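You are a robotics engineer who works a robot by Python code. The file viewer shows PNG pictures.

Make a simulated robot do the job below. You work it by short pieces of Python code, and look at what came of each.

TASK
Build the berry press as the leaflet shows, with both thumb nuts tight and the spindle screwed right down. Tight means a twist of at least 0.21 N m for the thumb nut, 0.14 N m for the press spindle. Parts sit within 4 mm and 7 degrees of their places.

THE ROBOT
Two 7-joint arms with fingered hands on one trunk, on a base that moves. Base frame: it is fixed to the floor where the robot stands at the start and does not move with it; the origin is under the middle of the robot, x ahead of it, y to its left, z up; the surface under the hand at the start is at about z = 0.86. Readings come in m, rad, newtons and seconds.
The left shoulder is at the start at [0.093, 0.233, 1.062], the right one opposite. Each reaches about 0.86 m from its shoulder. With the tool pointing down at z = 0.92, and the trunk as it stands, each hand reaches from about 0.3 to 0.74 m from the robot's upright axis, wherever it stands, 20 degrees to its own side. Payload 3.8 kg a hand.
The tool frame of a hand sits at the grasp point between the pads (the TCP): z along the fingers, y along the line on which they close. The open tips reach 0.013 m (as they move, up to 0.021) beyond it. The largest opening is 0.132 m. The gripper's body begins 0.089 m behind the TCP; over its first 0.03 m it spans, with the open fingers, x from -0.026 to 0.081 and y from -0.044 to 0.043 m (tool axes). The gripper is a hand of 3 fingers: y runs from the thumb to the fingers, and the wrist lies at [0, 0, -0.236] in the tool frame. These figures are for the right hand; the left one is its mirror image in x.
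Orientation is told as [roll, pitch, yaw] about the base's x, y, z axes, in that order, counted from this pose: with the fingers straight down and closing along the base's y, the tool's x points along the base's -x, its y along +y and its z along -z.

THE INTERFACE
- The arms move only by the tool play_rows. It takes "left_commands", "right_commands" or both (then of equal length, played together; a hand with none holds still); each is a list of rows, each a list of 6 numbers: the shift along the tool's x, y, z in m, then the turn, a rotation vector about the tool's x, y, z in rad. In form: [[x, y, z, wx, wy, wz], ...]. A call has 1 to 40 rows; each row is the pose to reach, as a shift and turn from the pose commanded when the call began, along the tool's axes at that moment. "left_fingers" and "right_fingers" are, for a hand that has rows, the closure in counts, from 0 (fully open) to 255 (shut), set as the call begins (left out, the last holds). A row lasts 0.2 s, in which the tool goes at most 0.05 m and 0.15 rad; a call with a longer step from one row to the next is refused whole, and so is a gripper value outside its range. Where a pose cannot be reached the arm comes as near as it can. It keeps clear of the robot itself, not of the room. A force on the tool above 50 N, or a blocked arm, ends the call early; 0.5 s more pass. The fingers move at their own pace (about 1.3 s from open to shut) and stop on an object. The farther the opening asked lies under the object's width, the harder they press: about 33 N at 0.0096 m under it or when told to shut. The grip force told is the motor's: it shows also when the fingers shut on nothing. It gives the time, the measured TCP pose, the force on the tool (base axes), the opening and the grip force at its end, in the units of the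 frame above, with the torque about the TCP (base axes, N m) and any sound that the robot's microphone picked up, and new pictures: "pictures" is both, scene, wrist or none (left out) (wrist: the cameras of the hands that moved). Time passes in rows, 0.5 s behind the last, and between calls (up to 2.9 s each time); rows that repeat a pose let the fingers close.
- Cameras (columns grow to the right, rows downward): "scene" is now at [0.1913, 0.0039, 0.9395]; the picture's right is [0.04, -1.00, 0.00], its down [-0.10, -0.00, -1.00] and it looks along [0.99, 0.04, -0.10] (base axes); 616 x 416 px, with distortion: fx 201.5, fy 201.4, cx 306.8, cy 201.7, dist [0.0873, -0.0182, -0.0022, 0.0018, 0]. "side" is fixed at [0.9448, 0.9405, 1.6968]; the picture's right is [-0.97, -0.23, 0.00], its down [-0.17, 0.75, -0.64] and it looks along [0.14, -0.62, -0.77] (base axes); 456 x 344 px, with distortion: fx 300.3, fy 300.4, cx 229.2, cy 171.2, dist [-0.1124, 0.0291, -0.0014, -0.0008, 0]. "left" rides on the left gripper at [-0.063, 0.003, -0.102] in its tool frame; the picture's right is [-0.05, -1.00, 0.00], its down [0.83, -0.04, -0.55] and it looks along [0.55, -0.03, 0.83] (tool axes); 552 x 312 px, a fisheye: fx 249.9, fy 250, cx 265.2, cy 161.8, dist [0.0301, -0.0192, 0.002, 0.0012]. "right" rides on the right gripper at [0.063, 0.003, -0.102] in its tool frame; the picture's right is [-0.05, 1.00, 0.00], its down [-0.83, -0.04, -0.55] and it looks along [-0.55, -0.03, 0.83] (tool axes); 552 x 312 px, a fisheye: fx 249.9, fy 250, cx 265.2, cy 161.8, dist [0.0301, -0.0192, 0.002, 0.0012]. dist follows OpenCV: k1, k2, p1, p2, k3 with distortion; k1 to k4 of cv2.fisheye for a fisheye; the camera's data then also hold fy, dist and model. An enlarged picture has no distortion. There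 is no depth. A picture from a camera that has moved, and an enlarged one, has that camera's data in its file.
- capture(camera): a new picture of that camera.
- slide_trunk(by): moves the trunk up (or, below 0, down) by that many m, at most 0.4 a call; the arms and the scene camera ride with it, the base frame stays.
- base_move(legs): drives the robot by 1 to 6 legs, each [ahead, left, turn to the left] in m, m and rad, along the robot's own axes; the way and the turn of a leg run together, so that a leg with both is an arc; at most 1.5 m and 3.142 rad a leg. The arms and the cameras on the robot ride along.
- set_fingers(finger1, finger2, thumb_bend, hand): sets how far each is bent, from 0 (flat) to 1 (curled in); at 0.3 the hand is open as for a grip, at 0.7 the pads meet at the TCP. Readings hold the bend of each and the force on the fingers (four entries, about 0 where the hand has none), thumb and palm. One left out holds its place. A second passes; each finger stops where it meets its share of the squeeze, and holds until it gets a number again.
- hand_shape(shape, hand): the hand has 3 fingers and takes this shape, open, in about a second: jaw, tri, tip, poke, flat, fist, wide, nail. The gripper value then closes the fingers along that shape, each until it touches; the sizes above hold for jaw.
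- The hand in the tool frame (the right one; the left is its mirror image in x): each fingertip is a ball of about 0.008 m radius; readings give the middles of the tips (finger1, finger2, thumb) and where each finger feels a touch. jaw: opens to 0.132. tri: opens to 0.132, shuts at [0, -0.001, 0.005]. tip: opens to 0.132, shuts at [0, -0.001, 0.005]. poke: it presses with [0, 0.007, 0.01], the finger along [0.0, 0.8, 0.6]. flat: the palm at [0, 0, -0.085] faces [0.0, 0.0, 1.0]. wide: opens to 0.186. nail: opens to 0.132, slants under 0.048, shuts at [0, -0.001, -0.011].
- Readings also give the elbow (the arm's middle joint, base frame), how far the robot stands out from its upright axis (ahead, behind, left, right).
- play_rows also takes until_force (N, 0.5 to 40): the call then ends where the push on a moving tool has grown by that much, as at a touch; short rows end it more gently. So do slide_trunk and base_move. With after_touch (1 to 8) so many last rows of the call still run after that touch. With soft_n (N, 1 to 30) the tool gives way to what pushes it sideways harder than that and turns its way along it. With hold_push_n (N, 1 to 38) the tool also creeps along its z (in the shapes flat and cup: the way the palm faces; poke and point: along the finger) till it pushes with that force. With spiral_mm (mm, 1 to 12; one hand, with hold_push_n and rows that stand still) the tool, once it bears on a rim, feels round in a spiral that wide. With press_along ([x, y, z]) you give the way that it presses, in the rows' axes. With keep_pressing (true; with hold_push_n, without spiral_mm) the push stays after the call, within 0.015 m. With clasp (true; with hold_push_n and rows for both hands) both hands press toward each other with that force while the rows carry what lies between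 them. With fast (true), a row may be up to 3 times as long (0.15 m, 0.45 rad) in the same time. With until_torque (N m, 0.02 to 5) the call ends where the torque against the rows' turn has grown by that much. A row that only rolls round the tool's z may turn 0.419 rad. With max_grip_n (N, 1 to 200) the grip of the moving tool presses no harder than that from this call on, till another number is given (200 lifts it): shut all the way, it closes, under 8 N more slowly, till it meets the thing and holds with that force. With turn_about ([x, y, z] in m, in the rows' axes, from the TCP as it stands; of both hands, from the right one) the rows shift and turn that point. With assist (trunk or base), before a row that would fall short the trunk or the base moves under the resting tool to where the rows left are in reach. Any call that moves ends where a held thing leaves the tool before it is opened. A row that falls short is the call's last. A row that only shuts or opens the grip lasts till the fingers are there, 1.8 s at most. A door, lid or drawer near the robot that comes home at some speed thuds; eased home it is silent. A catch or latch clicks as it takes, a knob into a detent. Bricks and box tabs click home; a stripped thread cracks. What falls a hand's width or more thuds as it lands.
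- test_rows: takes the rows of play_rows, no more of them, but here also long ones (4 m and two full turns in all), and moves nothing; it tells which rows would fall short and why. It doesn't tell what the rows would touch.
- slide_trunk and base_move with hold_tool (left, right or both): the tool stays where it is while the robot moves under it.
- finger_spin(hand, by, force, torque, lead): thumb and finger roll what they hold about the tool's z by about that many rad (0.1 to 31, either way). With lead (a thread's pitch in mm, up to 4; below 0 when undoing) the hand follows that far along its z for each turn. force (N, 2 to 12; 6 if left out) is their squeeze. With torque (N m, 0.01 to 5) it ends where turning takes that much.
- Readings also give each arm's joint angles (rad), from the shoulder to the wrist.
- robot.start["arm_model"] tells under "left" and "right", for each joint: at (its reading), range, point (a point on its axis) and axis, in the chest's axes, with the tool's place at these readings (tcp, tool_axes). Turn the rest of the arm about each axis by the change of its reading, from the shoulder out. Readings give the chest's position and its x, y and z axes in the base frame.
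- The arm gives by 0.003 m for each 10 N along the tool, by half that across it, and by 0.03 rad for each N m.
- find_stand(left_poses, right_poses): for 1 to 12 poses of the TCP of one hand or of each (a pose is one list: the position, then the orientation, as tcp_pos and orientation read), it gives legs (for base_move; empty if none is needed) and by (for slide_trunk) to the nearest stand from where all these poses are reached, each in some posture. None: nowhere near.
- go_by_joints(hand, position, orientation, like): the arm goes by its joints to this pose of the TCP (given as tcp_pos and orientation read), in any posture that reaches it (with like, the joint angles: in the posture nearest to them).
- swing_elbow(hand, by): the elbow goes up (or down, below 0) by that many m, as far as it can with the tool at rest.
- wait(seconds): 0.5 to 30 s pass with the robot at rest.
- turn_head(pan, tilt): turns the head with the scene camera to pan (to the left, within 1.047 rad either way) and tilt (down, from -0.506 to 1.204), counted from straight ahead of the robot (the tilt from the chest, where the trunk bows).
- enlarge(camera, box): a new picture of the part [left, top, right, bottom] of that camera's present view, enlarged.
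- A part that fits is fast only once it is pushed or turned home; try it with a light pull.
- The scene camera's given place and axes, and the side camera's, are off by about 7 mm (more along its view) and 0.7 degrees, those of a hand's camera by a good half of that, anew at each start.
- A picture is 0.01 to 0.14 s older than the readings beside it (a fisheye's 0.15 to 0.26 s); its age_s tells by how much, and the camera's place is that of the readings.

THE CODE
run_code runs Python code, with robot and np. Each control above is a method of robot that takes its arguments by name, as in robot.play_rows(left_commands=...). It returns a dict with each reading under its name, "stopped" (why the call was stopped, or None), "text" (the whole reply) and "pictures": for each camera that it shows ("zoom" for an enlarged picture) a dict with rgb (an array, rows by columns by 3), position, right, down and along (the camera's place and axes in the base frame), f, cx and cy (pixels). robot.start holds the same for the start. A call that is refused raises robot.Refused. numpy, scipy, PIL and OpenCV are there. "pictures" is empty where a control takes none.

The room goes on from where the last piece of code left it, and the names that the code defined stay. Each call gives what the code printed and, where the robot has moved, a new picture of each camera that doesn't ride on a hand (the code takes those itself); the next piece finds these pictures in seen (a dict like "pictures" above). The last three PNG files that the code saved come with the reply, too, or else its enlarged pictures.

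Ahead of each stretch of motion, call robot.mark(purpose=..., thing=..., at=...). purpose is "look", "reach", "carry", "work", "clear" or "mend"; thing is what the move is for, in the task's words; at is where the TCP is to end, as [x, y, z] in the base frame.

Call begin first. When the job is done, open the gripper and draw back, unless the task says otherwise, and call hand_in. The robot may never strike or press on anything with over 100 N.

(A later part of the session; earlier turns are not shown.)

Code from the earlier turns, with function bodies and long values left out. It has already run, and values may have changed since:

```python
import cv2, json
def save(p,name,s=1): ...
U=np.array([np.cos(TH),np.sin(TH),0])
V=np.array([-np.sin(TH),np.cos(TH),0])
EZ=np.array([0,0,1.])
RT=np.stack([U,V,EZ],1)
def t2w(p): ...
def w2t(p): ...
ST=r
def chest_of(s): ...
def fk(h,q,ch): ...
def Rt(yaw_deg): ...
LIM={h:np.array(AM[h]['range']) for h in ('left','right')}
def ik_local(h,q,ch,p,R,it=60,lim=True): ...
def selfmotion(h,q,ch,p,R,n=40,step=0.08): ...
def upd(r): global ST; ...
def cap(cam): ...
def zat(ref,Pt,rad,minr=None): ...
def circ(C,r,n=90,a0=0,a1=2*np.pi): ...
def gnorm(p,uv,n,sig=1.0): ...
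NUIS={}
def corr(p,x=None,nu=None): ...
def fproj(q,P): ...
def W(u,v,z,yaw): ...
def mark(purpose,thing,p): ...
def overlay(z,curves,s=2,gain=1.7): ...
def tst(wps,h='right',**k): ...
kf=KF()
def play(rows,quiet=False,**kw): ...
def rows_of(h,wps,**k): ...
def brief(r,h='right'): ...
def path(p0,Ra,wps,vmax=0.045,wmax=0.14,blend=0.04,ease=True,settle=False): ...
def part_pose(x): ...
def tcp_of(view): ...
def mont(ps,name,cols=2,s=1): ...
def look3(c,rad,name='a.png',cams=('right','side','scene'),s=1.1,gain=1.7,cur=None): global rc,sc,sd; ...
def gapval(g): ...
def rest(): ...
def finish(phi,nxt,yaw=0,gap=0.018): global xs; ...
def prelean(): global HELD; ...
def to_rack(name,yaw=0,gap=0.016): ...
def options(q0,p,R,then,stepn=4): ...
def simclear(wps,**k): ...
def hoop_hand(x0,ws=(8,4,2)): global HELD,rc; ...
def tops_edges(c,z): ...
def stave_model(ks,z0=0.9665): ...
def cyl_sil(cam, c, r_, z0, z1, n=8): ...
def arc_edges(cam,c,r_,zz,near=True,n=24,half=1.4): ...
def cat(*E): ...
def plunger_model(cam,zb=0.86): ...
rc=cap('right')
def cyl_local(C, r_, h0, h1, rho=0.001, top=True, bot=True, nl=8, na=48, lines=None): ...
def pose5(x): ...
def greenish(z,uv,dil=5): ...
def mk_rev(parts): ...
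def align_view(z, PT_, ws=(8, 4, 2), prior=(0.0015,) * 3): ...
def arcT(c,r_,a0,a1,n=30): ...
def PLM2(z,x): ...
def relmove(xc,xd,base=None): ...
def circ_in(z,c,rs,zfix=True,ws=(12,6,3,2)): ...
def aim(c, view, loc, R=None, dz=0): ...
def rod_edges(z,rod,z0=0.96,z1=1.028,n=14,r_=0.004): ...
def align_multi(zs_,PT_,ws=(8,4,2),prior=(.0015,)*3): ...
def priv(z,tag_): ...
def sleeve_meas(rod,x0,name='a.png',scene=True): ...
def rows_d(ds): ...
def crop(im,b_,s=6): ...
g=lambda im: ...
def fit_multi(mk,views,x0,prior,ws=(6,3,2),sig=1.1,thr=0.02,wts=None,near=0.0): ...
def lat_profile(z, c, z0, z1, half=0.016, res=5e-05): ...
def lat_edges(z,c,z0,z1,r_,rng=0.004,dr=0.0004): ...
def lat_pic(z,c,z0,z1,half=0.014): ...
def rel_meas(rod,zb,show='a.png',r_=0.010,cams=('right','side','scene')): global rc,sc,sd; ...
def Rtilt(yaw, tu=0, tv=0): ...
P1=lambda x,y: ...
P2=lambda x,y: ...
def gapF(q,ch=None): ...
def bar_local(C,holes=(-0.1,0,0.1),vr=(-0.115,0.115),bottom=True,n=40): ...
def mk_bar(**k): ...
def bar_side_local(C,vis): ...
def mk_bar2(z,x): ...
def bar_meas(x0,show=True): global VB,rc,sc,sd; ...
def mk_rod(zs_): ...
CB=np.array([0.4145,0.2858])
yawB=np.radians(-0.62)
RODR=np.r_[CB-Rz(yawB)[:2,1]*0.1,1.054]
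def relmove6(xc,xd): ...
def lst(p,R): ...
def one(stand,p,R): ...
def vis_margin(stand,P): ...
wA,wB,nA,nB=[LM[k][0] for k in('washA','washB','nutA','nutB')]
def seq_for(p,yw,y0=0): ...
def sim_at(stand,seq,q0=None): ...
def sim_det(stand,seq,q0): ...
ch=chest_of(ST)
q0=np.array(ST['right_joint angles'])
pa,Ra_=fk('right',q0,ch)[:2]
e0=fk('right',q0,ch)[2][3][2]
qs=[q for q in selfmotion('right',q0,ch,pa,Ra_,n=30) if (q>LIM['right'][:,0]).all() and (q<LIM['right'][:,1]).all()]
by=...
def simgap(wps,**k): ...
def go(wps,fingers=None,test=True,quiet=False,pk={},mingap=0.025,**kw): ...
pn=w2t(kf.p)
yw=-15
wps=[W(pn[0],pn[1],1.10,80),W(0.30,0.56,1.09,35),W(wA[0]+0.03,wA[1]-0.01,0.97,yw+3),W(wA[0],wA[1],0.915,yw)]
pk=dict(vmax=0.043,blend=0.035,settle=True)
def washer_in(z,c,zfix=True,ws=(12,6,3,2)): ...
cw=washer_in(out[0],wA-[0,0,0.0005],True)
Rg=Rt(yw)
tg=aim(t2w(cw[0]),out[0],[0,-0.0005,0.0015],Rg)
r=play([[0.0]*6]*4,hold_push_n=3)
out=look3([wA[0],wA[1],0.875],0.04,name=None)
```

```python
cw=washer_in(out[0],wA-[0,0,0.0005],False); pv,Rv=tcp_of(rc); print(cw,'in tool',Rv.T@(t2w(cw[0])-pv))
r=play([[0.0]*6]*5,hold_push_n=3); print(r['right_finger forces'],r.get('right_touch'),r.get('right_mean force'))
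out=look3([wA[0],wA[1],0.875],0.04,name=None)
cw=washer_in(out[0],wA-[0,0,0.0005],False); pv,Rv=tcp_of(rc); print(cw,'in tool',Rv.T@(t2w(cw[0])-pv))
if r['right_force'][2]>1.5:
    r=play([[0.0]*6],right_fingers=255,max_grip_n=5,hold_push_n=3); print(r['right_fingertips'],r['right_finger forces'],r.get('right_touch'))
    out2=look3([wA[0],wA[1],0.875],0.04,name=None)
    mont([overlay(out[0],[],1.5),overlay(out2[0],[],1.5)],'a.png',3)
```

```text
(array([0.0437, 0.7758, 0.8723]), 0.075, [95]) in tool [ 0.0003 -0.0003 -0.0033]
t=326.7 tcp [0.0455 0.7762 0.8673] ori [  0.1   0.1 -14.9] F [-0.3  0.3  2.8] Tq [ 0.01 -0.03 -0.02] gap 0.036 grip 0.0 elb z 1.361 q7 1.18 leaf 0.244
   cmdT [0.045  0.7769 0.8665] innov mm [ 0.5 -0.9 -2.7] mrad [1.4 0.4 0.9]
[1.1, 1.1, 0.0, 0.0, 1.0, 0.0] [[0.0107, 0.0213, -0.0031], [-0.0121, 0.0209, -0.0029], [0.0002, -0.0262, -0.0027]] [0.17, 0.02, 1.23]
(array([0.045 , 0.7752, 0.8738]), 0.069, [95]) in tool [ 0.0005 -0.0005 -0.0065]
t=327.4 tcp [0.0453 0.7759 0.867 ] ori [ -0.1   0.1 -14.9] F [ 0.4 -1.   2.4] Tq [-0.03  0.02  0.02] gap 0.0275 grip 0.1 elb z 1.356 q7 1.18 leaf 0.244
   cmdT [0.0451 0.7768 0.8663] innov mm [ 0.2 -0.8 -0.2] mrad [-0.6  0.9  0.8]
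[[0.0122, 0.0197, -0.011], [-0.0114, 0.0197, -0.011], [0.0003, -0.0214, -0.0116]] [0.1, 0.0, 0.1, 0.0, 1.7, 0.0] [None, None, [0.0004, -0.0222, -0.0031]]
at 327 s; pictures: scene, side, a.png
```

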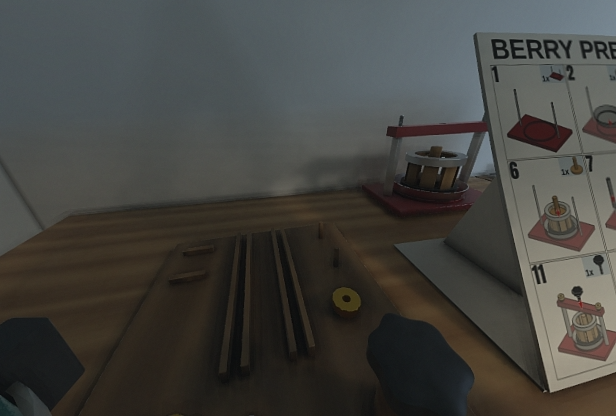

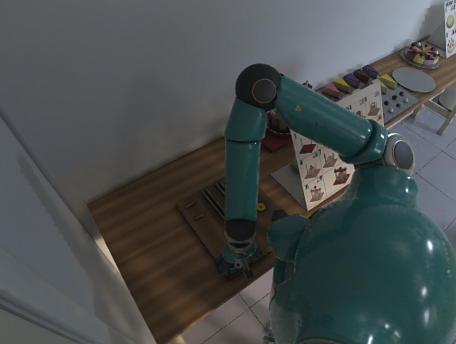

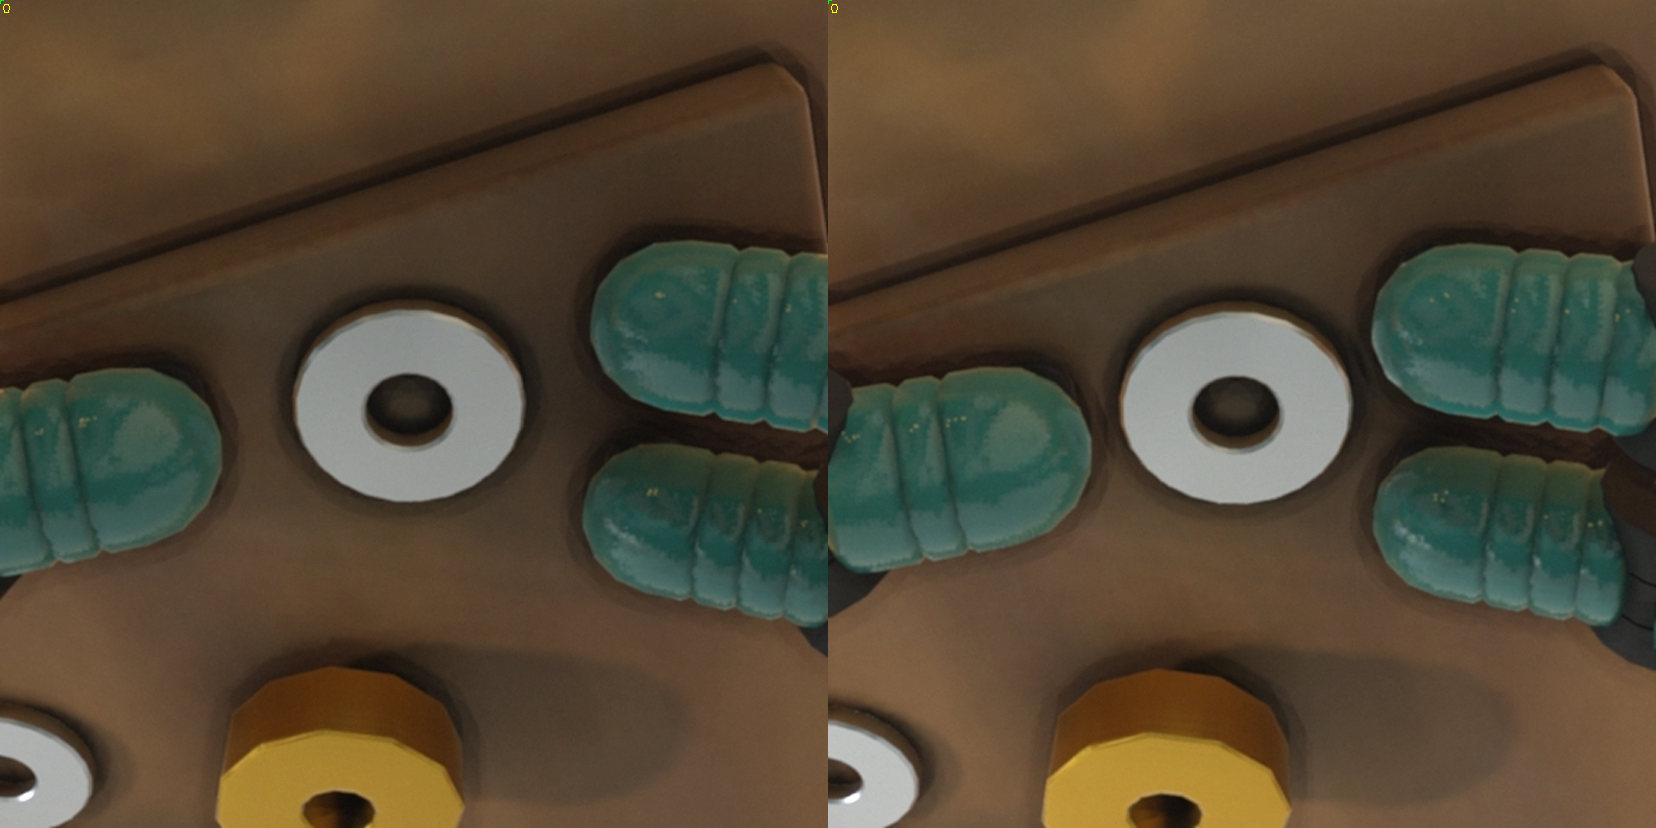

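```python
rc=cap('right'); zA=zat(rc,[wA[0],wA[1],0.875],0.04); print(rc['st']['time'] if 'st' in rc else None)
r=play([[0.0]*6]*3,hold_push_n=3); print(r['right_fingertips'],r['right_finger forces'],r.get('right_touch'))
out2=look3([wA[0],wA[1],0.875],0.04,name=None)
mont([overlay(zA,[],1.5),overlay(out2[0],[],1.5)],'a.png',3)
```

```text
327.4
t=328.5 tcp [0.0453 0.7767 0.8676] ori [ -0.1   0.1 -14.9] F [0.6 0.8 3.1] Tq [ 0.01 -0.01 -0.05] gap 0.0139 grip 4.8 elb z 1.359 q7 1.18 leaf 0.244
   cmdT [0.0451 0.7768 0.8667] innov mm [ 0.2 -0.3  0.4] mrad [-0.5  0.8  0.7]
[[0.012, 0.0143, -0.0107], [-0.0116, 0.0152, -0.0114], [-0.0008, -0.0173, -0.0122]] [3.2, 3.2, 0.0, 0.0, 5.0, 0.0] [[0.0078, 0.0099, -0.0026], [-0.0078, 0.0105, -0.0027], [-0.0023, -0.0117, -0.0041]]
at 329 s; pictures: scene, side, a.png
```

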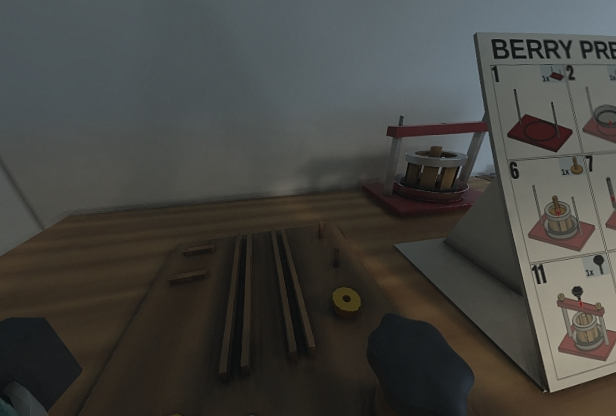

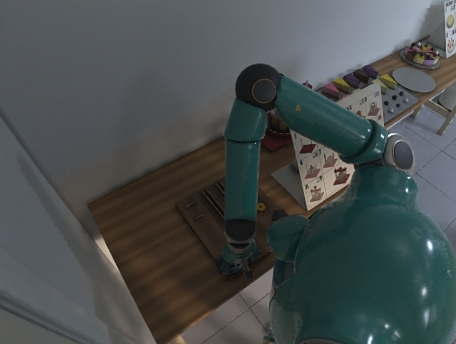

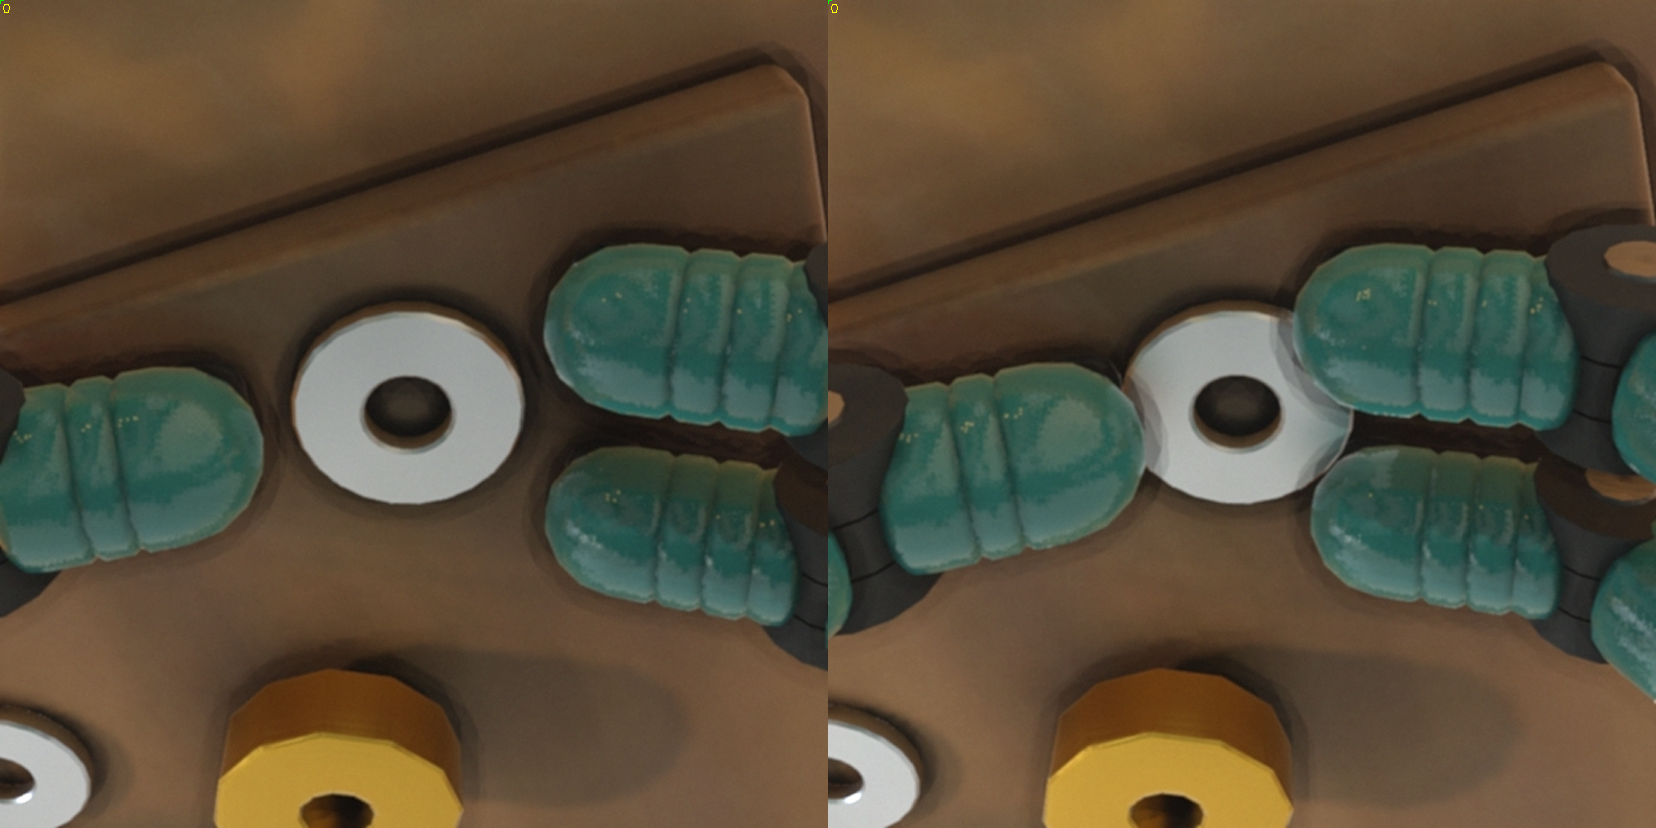

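```python
mark('carry','washer',[RODR[0],RODR[1],1.032])
r=play(rows_d([(0,0,zz) for zz in (0.008,0.016,0.024,0.032)])); print(r['right_fingertips'],r['right_finger forces'],r.get('right_touch'))
def washer_tool(show=None,x0=None):
    global rc
    rc=cap('right'); pv,Rv=tcp_of(rc); c=w2t(pv+Rv@[0,0,-0.0055]); z=zat(rc,c,0.03)
    def mk(v,x):
        p,R=pose5(x); t=np.linspace(0,2*np.pi,60,endpoint=False); e=np.c_[np.cos(t),np.sin(t),0*t]; T=np.c_[-np.sin(t),np.cos(t),0*t]
        C=R.T@(corr(v)['position']-p); far=(e@C)<-0.15*np.hypot(C[0],C[1]); near=(e@C)>0.1*np.hypot(C[0],C[1])
        P=np.vstack([0.0119*e[far],0.0119*e[near]-[0,0,WT-0.0003],0.0044*e[near]]); T=np.vstack([T[far],T[near],T[near]])
        return lambda y:(pose5(y)[0]+P@pose5(y)[1].T,T@pose5(y)[1].T)
    x,res,n=fit_multi(mk,[z],np.r_[c,0,0],[.003,.003,.003,.1,.1],ws=(14,6,3,2)); p,R=pose5(x)
    print('washer',x[:3],np.degrees(x[3:]).round(1),res,n,'in tool',Rv.T@(p-pv))
    if show: save(overlay(z,[mk(z,x)(x)[0]],1.6),show)
    return x,Rv.T@(p-pv),z
WT=0.002
xw,wt,z=washer_tool('a.png')
```

```text
t=329.7 tcp [0.0439 0.7768 0.9004] ori [ -0.1   0.1 -14.9] F [0.3 0.4 0.2] Tq [0.01 0.01 0.01] gap 0.0132 grip 5.1 elb z 1.379 q7 1.09 leaf 0.246
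   cmdT [0.0449 0.7768 0.8995] innov mm [-1.2 -0.   1.7] mrad [-0.5  0.7  0.6]
[[0.0119, 0.0126, -0.0097], [-0.0124, 0.0148, -0.0096], [-0.0008, -0.0173, -0.0122]] [2.3, 2.2, 0.0, 0.0, 4.5, 0.0] [[0.0077, 0.008, -0.0028], [-0.007, 0.01, -0.0026], [-0.0019, -0.0118, -0.0038]]
washer [0.043  0.7762 0.9052] [ 0.6 -0.7] 0.034 [65] in tool [ 0.0002 -0.0009 -0.0058]
at 330 s; pictures: scene, side, a.png
```

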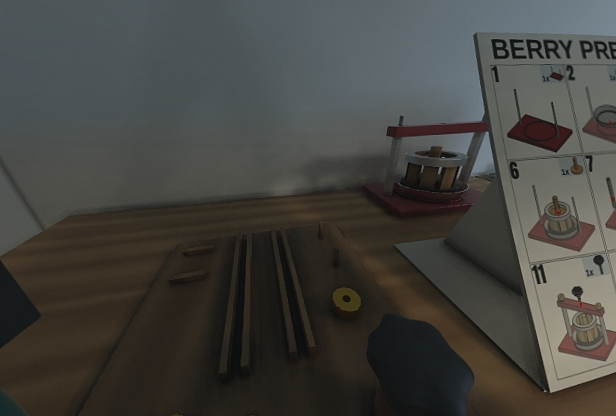

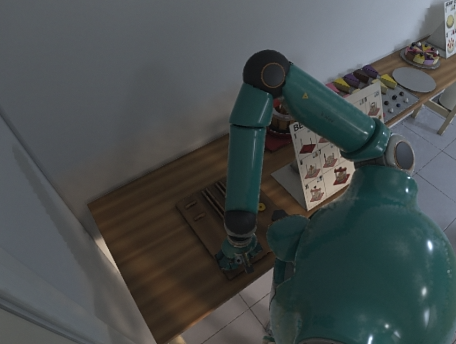

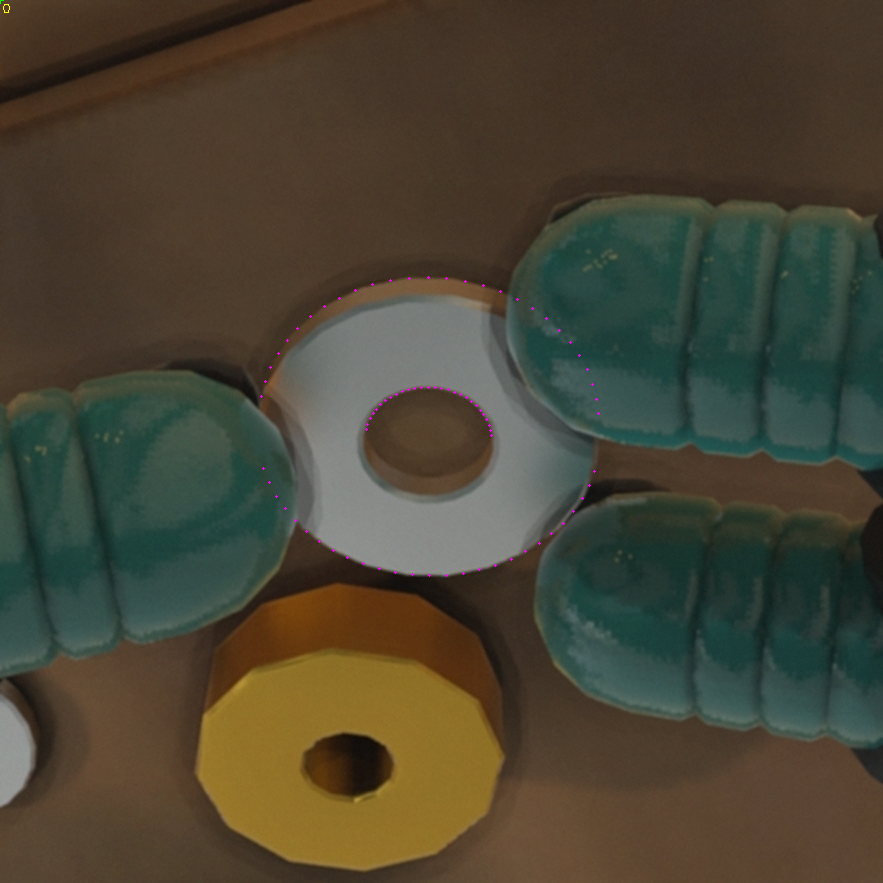

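```python
Rg=Rt(-45); hv=(t2w([RODR[0],RODR[1],1.054+0.006+WT])-Rg@wt,Rg); print(w2t(hv[0]))
wps=[W(wA[0]+0.03,wA[1]-0.01,0.98,-17),W(0.31,0.55,1.09,-30),(hv[0]+[0,0,0.035],Rg),hv]
pk=dict(vmax=0.04,blend=0.03,settle=True); print(simgap(wps,**pk))
r=go(wps,pk=pk); r=rest(); print(r['right_finger forces'],r['right_joint angles'])
xw,wt,z=washer_tool()
out=look3([RODR[0],RODR[1],1.052],0.035,name=None)
mont([overlay(o,[],1.5) for o in out],'a.png',2)
```

```text
[0.4142 0.1863 1.0562]
(np.float64(0.069), array([ 2.3705,  1.8679, -2.4785,  1.1448,  1.9369, -1.499 , -0.7501]))
t=335.5 tcp [0.4138 0.1874 1.0559] ori [  0.2  -0.1 -44.8] F [ 0.5 -0.2 -0.4] Tq [-0.03  0.02 -0.01] gap 0.0121 grip 4.7 elb z 1.294 q7 -0.73 leaf 0.166
   cmdT [0.4143 0.1865 1.0561] innov mm [-0.4  1.1 -0.3] mrad [ 2.1 -3.5  2.9]
[2.5, 3.1, 0.0, 0.0, 4.8, 0.0] [2.075, 1.895, -2.129, 1.173, 1.904, -1.525, -0.733]
washer [0.4139 0.1874 1.0614] [ 2.3 -1.3] 0.044 [55] in tool [-0.0002 -0.001  -0.0063]
at 336 s; pictures: scene, side, a.png
```

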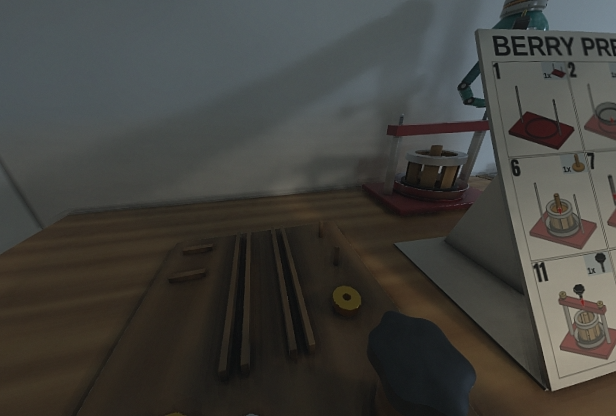

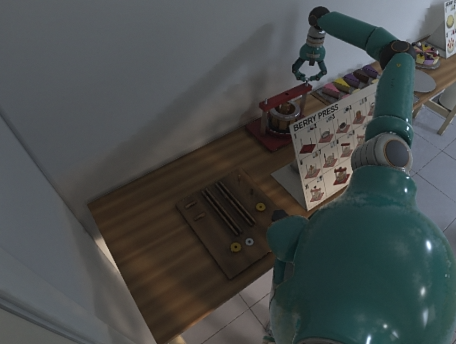

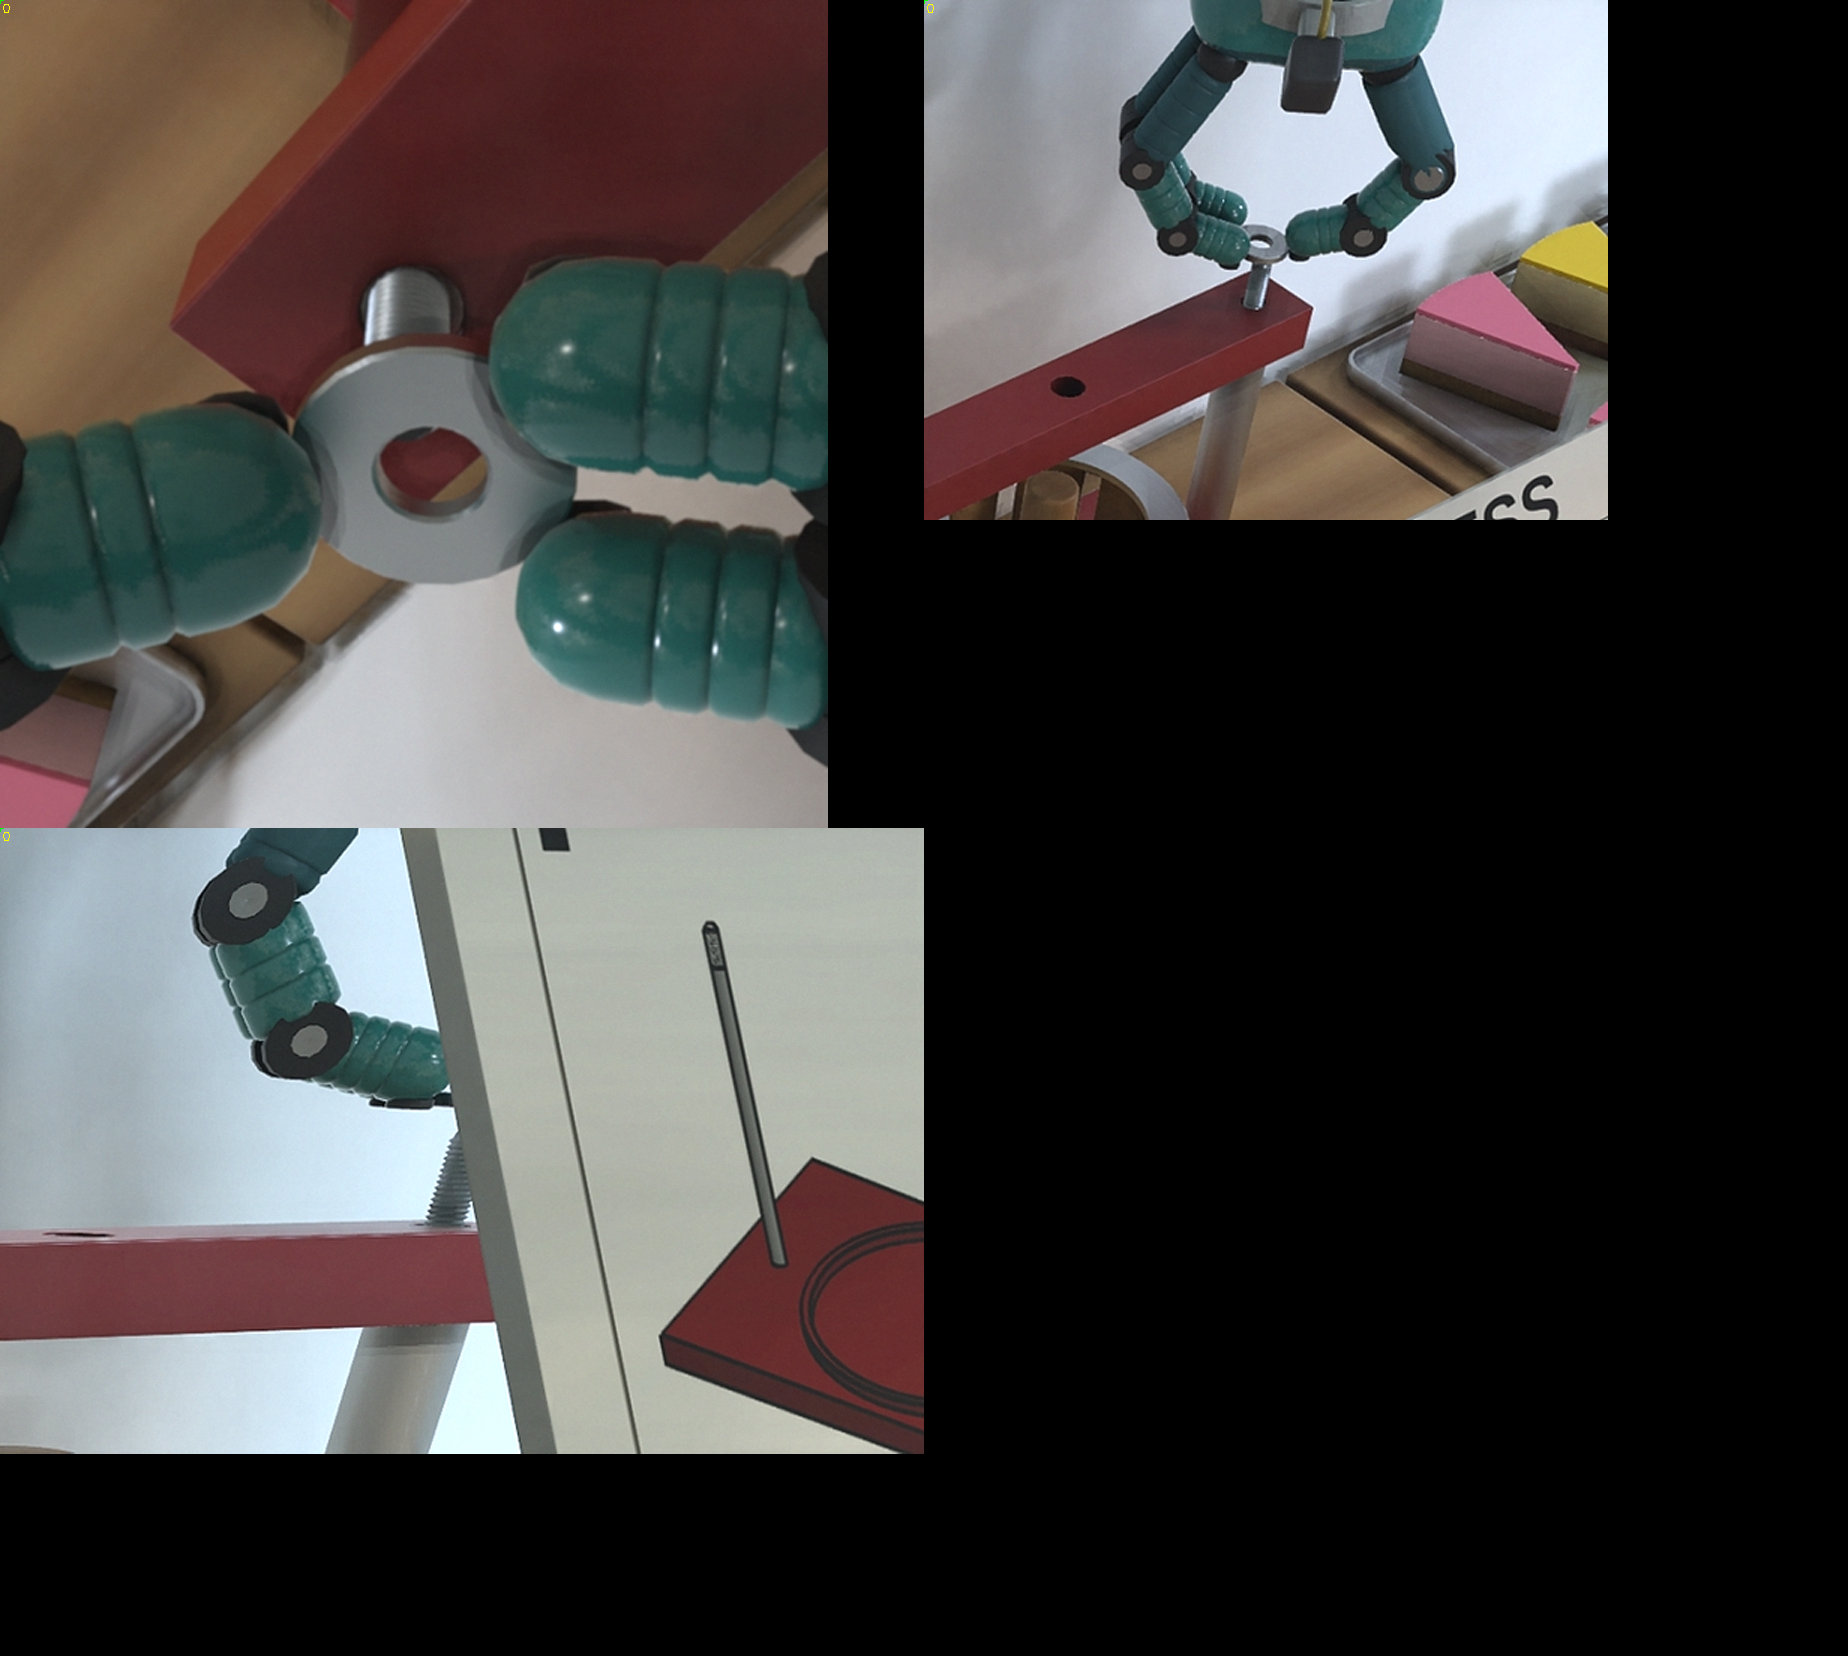

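```python
XBAR=np.array([0.4149,0.2852,1.0339,np.radians(-0.46),0,0])
def press_edges(z,rod,sgn,hole=True,rodz=(1.036,1.042)):
    q=corr(z); p,R=part_pose(XBAR); C=R.T@(q['position']-p)
    vr=(0.05,0.115) if sgn>0 else ((-0.115,-0.05) if sgn<0 else (-0.06,0.06))
    Pl,Tl=bar_local(C,holes=(),vr=vr,n=30)
    E=[(p+Pl@R.T,Tl@R.T)]
    if rod is not None: E.append(cyl_sil(q['position'],rod,0.0037,*rodz,8))
    if hole and C[2]>0.1: E.append(arc_edges(q['position'],w2t(p+R@[0,0.1*sgn,0]),0.005 if sgn else 0.0067,XBAR[2],True,14,1.2 if sgn else 3))
    return cat(*E)
def not_behind(z,PT_,c,rad,h=0.0):
    # drop edge points hidden behind a disc (centre c, radius rad, down to c.z-h)
    q=corr(z); hull=cv2.convexHull(fproj(q,np.vstack([circ(c,rad,24),circ([c[0],c[1],c[2]-h],rad,24)])).astype(np.float32)); uv=fproj(q,PT_[0])
    k=np.array([cv2.pointPolygonTest(hull,(float(a),float(b)),True)<-3 for a,b in uv]); return PT_[0][k],PT_[1][k]
def mk_wash(v,x):
    p,R=pose5(x); t=np.linspace(0,2*np.pi,60,endpoint=False); e=np.c_[np.cos(t),np.sin(t),0*t]; T=np.c_[-np.sin(t),np.cos(t),0*t]
    C=R.T@(corr(v)['position']-p); far=(e@C)<-0.15*np.hypot(C[0],C[1]); near=(e@C)>0.1*np.hypot(C[0],C[1])
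    P=np.vstack([0.0119*e[far],0.0119*e[near]-[0,0,WT-0.0003],0.0044*e[near]]); T=np.vstack([T[far],T[near],T[near]])
    return lambda y:(pose5(y)[0]+P@pose5(y)[1].T,T@pose5(y)[1].T)
def wash_meas(rod,sgn,x0,show=True):
    out=look3([rod[0],rod[1],1.05],0.035,name=None); zh,zs,zc=[priv(z,'w') for z in out]; E={}
    for z in (zh,zs,zc):
        E[z['cam']]=press_edges(z,rod,sgn)
        if z['cam']!='scene': E[z['cam']]=not_behind(z,E[z['cam']],x0[:3],0.013,0.002)
        print(z['cam'],align_multi([z],E[z['cam']],ws=(10,5,2) if z is zh else (4,2),prior=(.0015,)*3 if z is zh else (.0005,)*3),end=' ')
    print()
    for nm,vs in (('hand',[zh]),('side',[zs]),('both',[zh,zs])):
        x,res,n=fit_multi(mk_wash,vs,x0,[.003,.003,.003 if nm!='side' else .0001,.03,.03],ws=(12,6,3,2) if nm=='hand' else (6,3,2)); print(nm,'off mm',((x[:3]-rod)*1000).round(2),np.degrees(x[3:]).round(1),res,n)
        if nm=='hand': x0=x
    if show: mont([overlay(z,[E[z['cam']][0],mk_wash(z,x)(x)[0]],1.5 if z is zh else 2) for z in (zh,zs)]+[lat_pic(z,rod,1.03,1.07,0.02) for z in (zs,zc)],'a.png',2)
    return x
xw=wash_meas(RODR,-1,np.r_[xw[:3],0,0])
```

```text
right (array([-1.3 ,  0.22,  1.08]), 0.062, [47]) side (array([ 0.02, -0.5 , -0.25]), 0.427, [124]) scene (array([ 0.05, -0.43,  0.02]), 0.173, [94]) 
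hand off mm [1.63 1.51 6.54] [ 1.4 -0.3] 0.053 [57]
side off mm [2.82 1.12 6.54] [14.1  3.9] 0.165 [36]
both off mm [0.64 2.74 9.16] [ 2.2 -1.7] 0.115 [50, 33]
at 336 s; pictures: a.png
```

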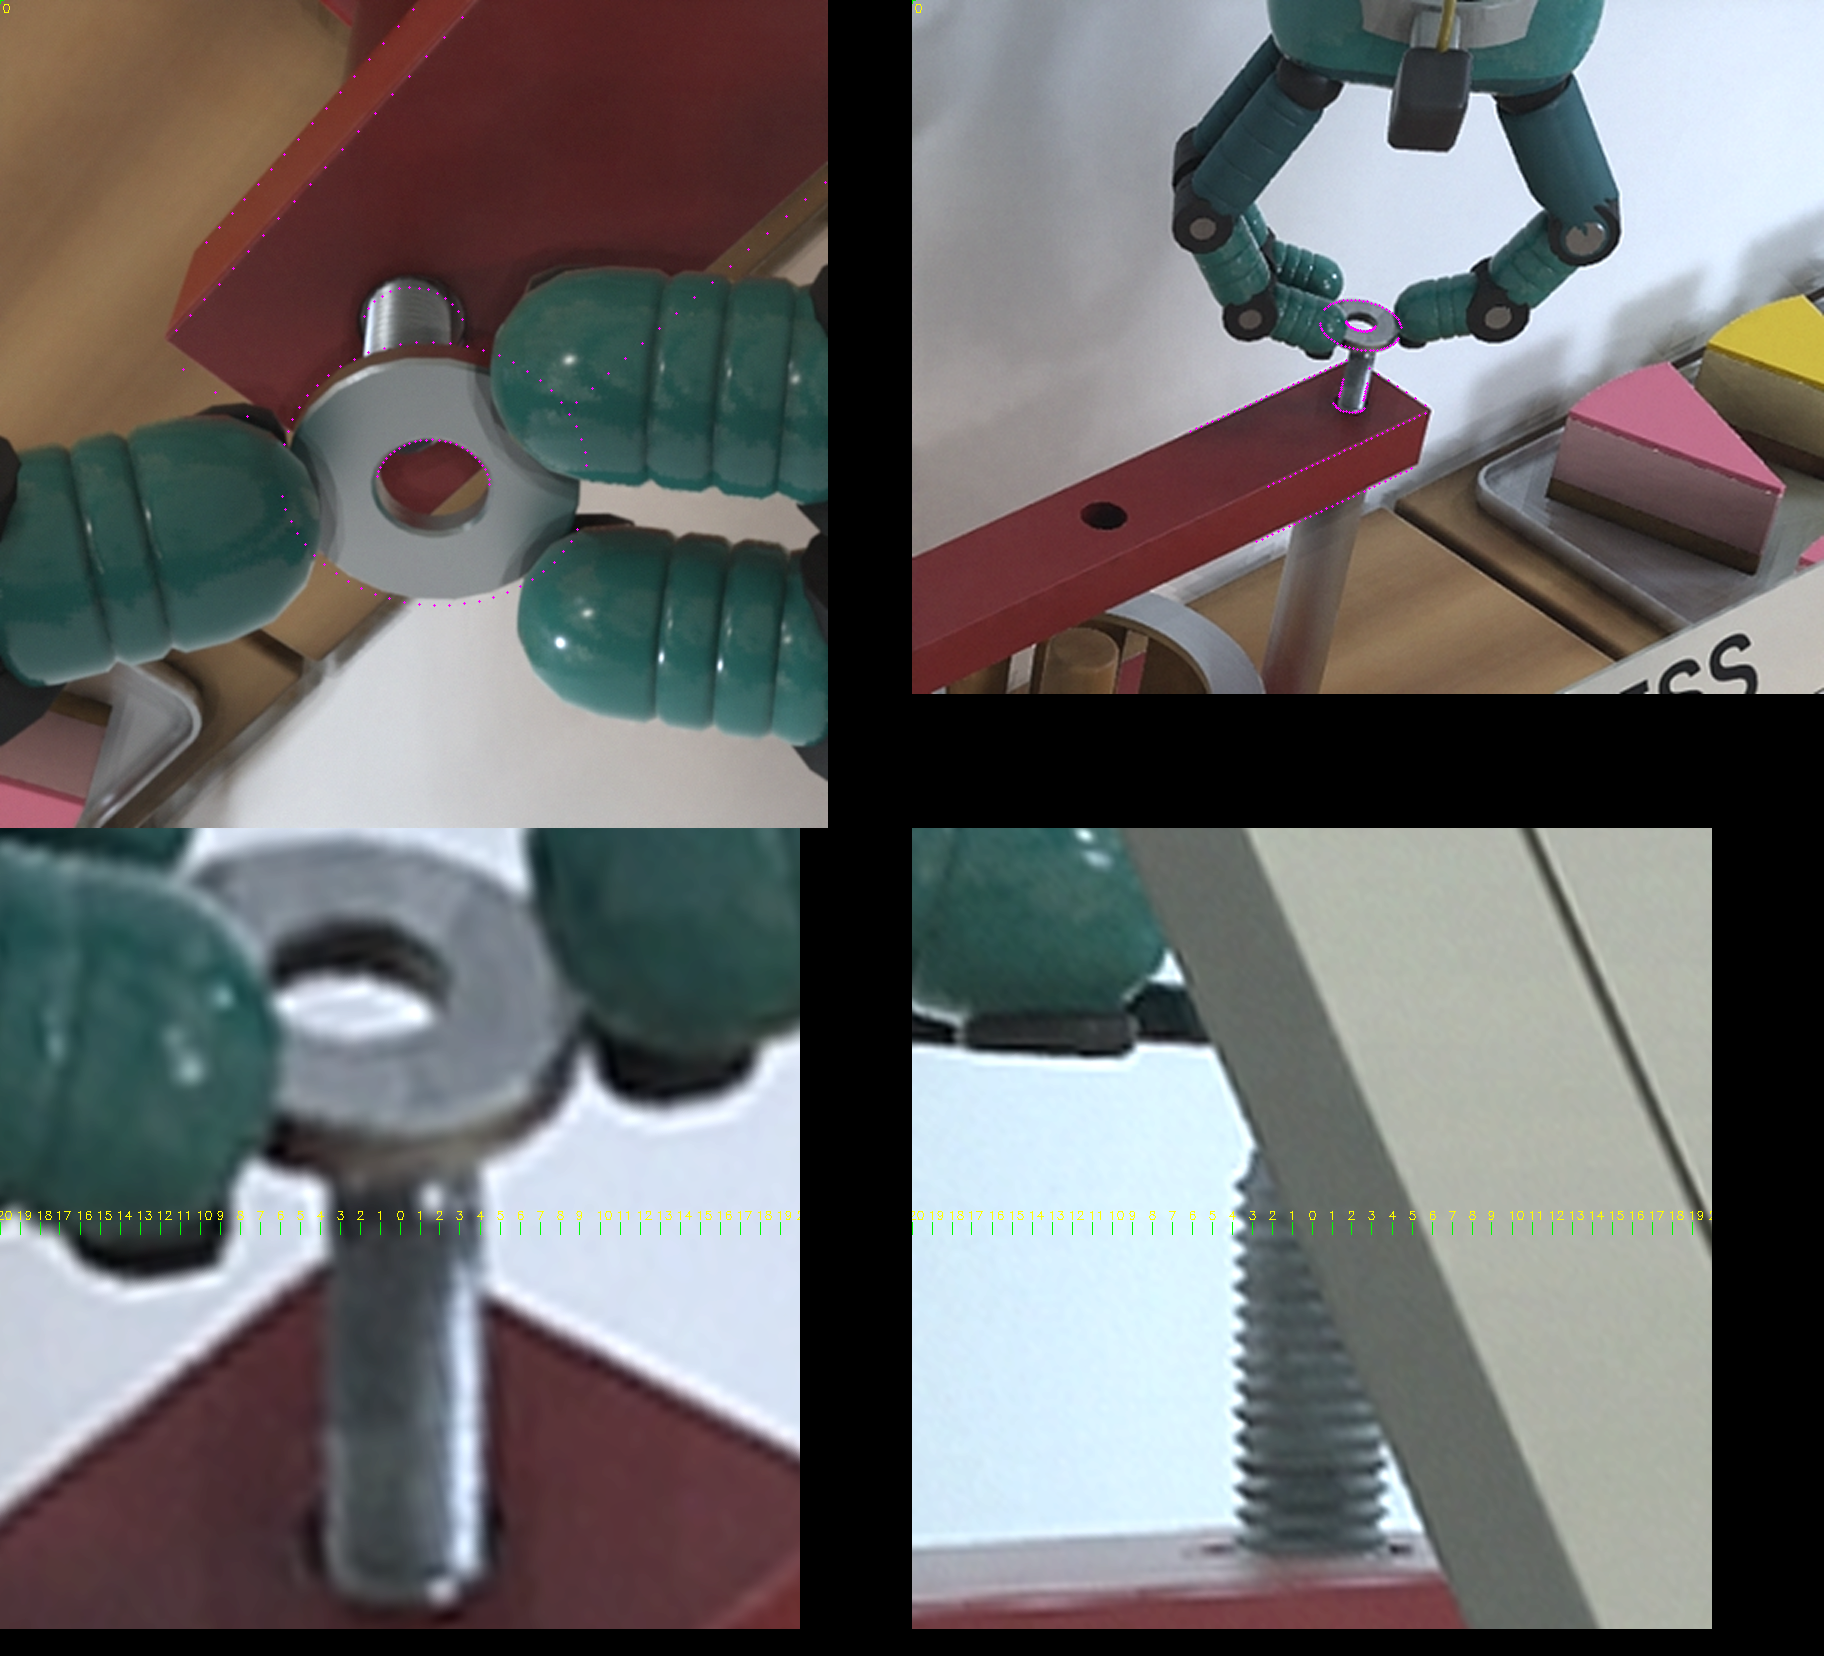

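```python
WT=0.0025
def coarse_shift(z,PT_,rng=0.004,step=0.0004,zs=(-0.002,-0.001,0,0.001,0.002)):
    NUIS.pop(z['key'],None); q=corr(z); P,Tg=PT_; uv=fproj(q,P); Hh,Ww=z['rgb'].shape[:2]
    k=(uv[:,0]>10)&(uv[:,0]<Ww-10)&(uv[:,1]>10)&(uv[:,1]<Hh-10)&~greenish(z,uv,12); P,Tg,uv=P[k],Tg[k],uv[k]
    tt=fproj(q,P+Tg*1e-4)-uv; n=np.c_[tt[:,1],-tt[:,0]]; n/=np.linalg.norm(n,axis=1,keepdims=True)
    t=np.arange(-40,40.1,0.5); g=np.sqrt(gnorm(z,uv[:,None]+t[None,:,None]*n[:,None],n[:,None],1.5))
    J=np.stack([((fproj(q,P+1e-4*a)-uv)*n).sum(1)/1e-4 for a in (U,V,EZ)],1)
    G=np.array([[a,b,c] for a in np.arange(-rng,rng+1e-9,step) for b in np.arange(-rng,rng+1e-9,step) for c in zs])
    idx=np.clip(np.round((G@J.T+40)*2).astype(int),0,len(t)-1); s=g[np.arange(len(P))[None,:],idx].mean(1); return RT@G[s.argmax()]
def align_hand(z,PT_):
    d0=coarse_shift(z,PT_); mk=lambda v,x:(lambda y:(PT_[0]+y,PT_[1]))
    d,res,n=fit_multi(mk,[z],d0,(.002,)*3,ws=(4,2.5,2)); NUIS[z['key']]=np.r_[-z['Rc'].T@d,0,0,0]; return (d@RT*1000).round(2),res,n
def wash_meas(rod,sgn,x0,show=True):
    out=look3([rod[0],rod[1],1.05],0.035,name=None); zh,zs,zc=[priv(z,'w') for z in out]
    E=not_behind(zh,press_edges(zh,rod,sgn),x0[:3],0.014,0.003); print('align',align_hand(zh,E))
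    x,res,n=fit_multi(mk_wash,[zh],x0,[.003,.003,.003,.03,.03],ws=(12,6,3,2)); print('hand off mm',((x[:3]-rod)*1000).round(2),np.degrees(x[3:]).round(1),res,n)
    if show: mont([overlay(zh,[E[0],mk_wash(zh,x)(x)[0]],1.45)]+[lat_pic(z,rod,1.03,1.07,0.02) for z in (zs,zc)],'a.png',3,s=0.79)
    return x
xw=wash_meas(RODR,-1,np.r_[RODR[:2]+[0.0019,0.0015],1.062,0,0])
```

```text
align (array([-0.94,  0.89, -0.54]), 0.03, [34])
hand off mm [1.94 0.12 6.79] [ 0.9 -0.8] 0.059 [54]
at 336 s; pictures: a.png
```

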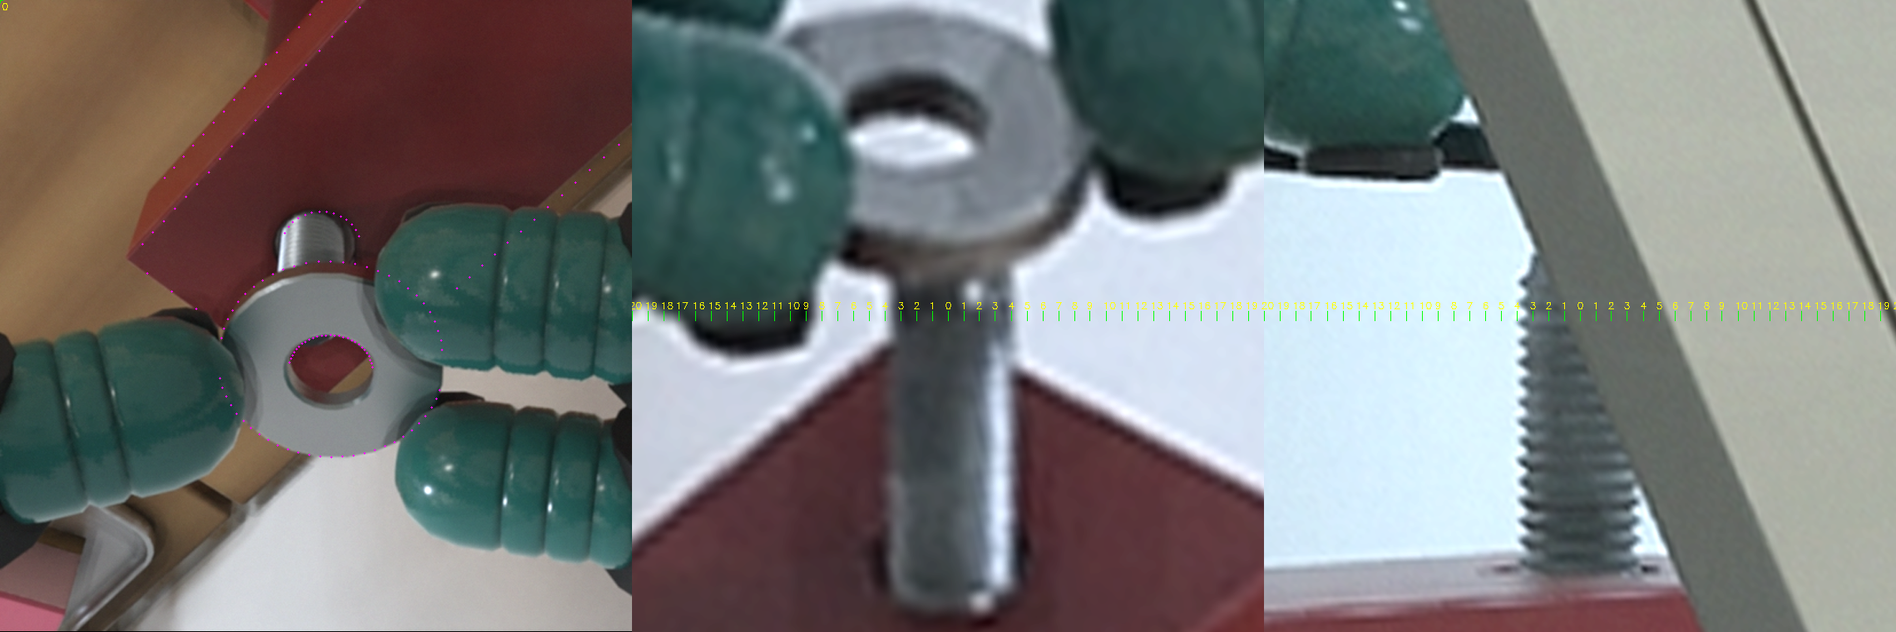

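```python
zh=priv(zat(cap('right'),[RODR[0],RODR[1]+0.01,1.04],0.045),'dbg')
E=not_behind(zh,press_edges(zh,RODR,-1),xw[:3],0.014,0.003)
t1=overlay(zh,[E[0]],1.7,2.2)
d0=coarse_shift(zh,E); print(d0@RT)
t2=overlay(zh,[E[0]+d0],1.7,2.2)
mont([t1,t2],'a.png',2)
```

```text
[-0.0008 -0.0004 -0.002 ]
at 336 s; pictures: a.png
```

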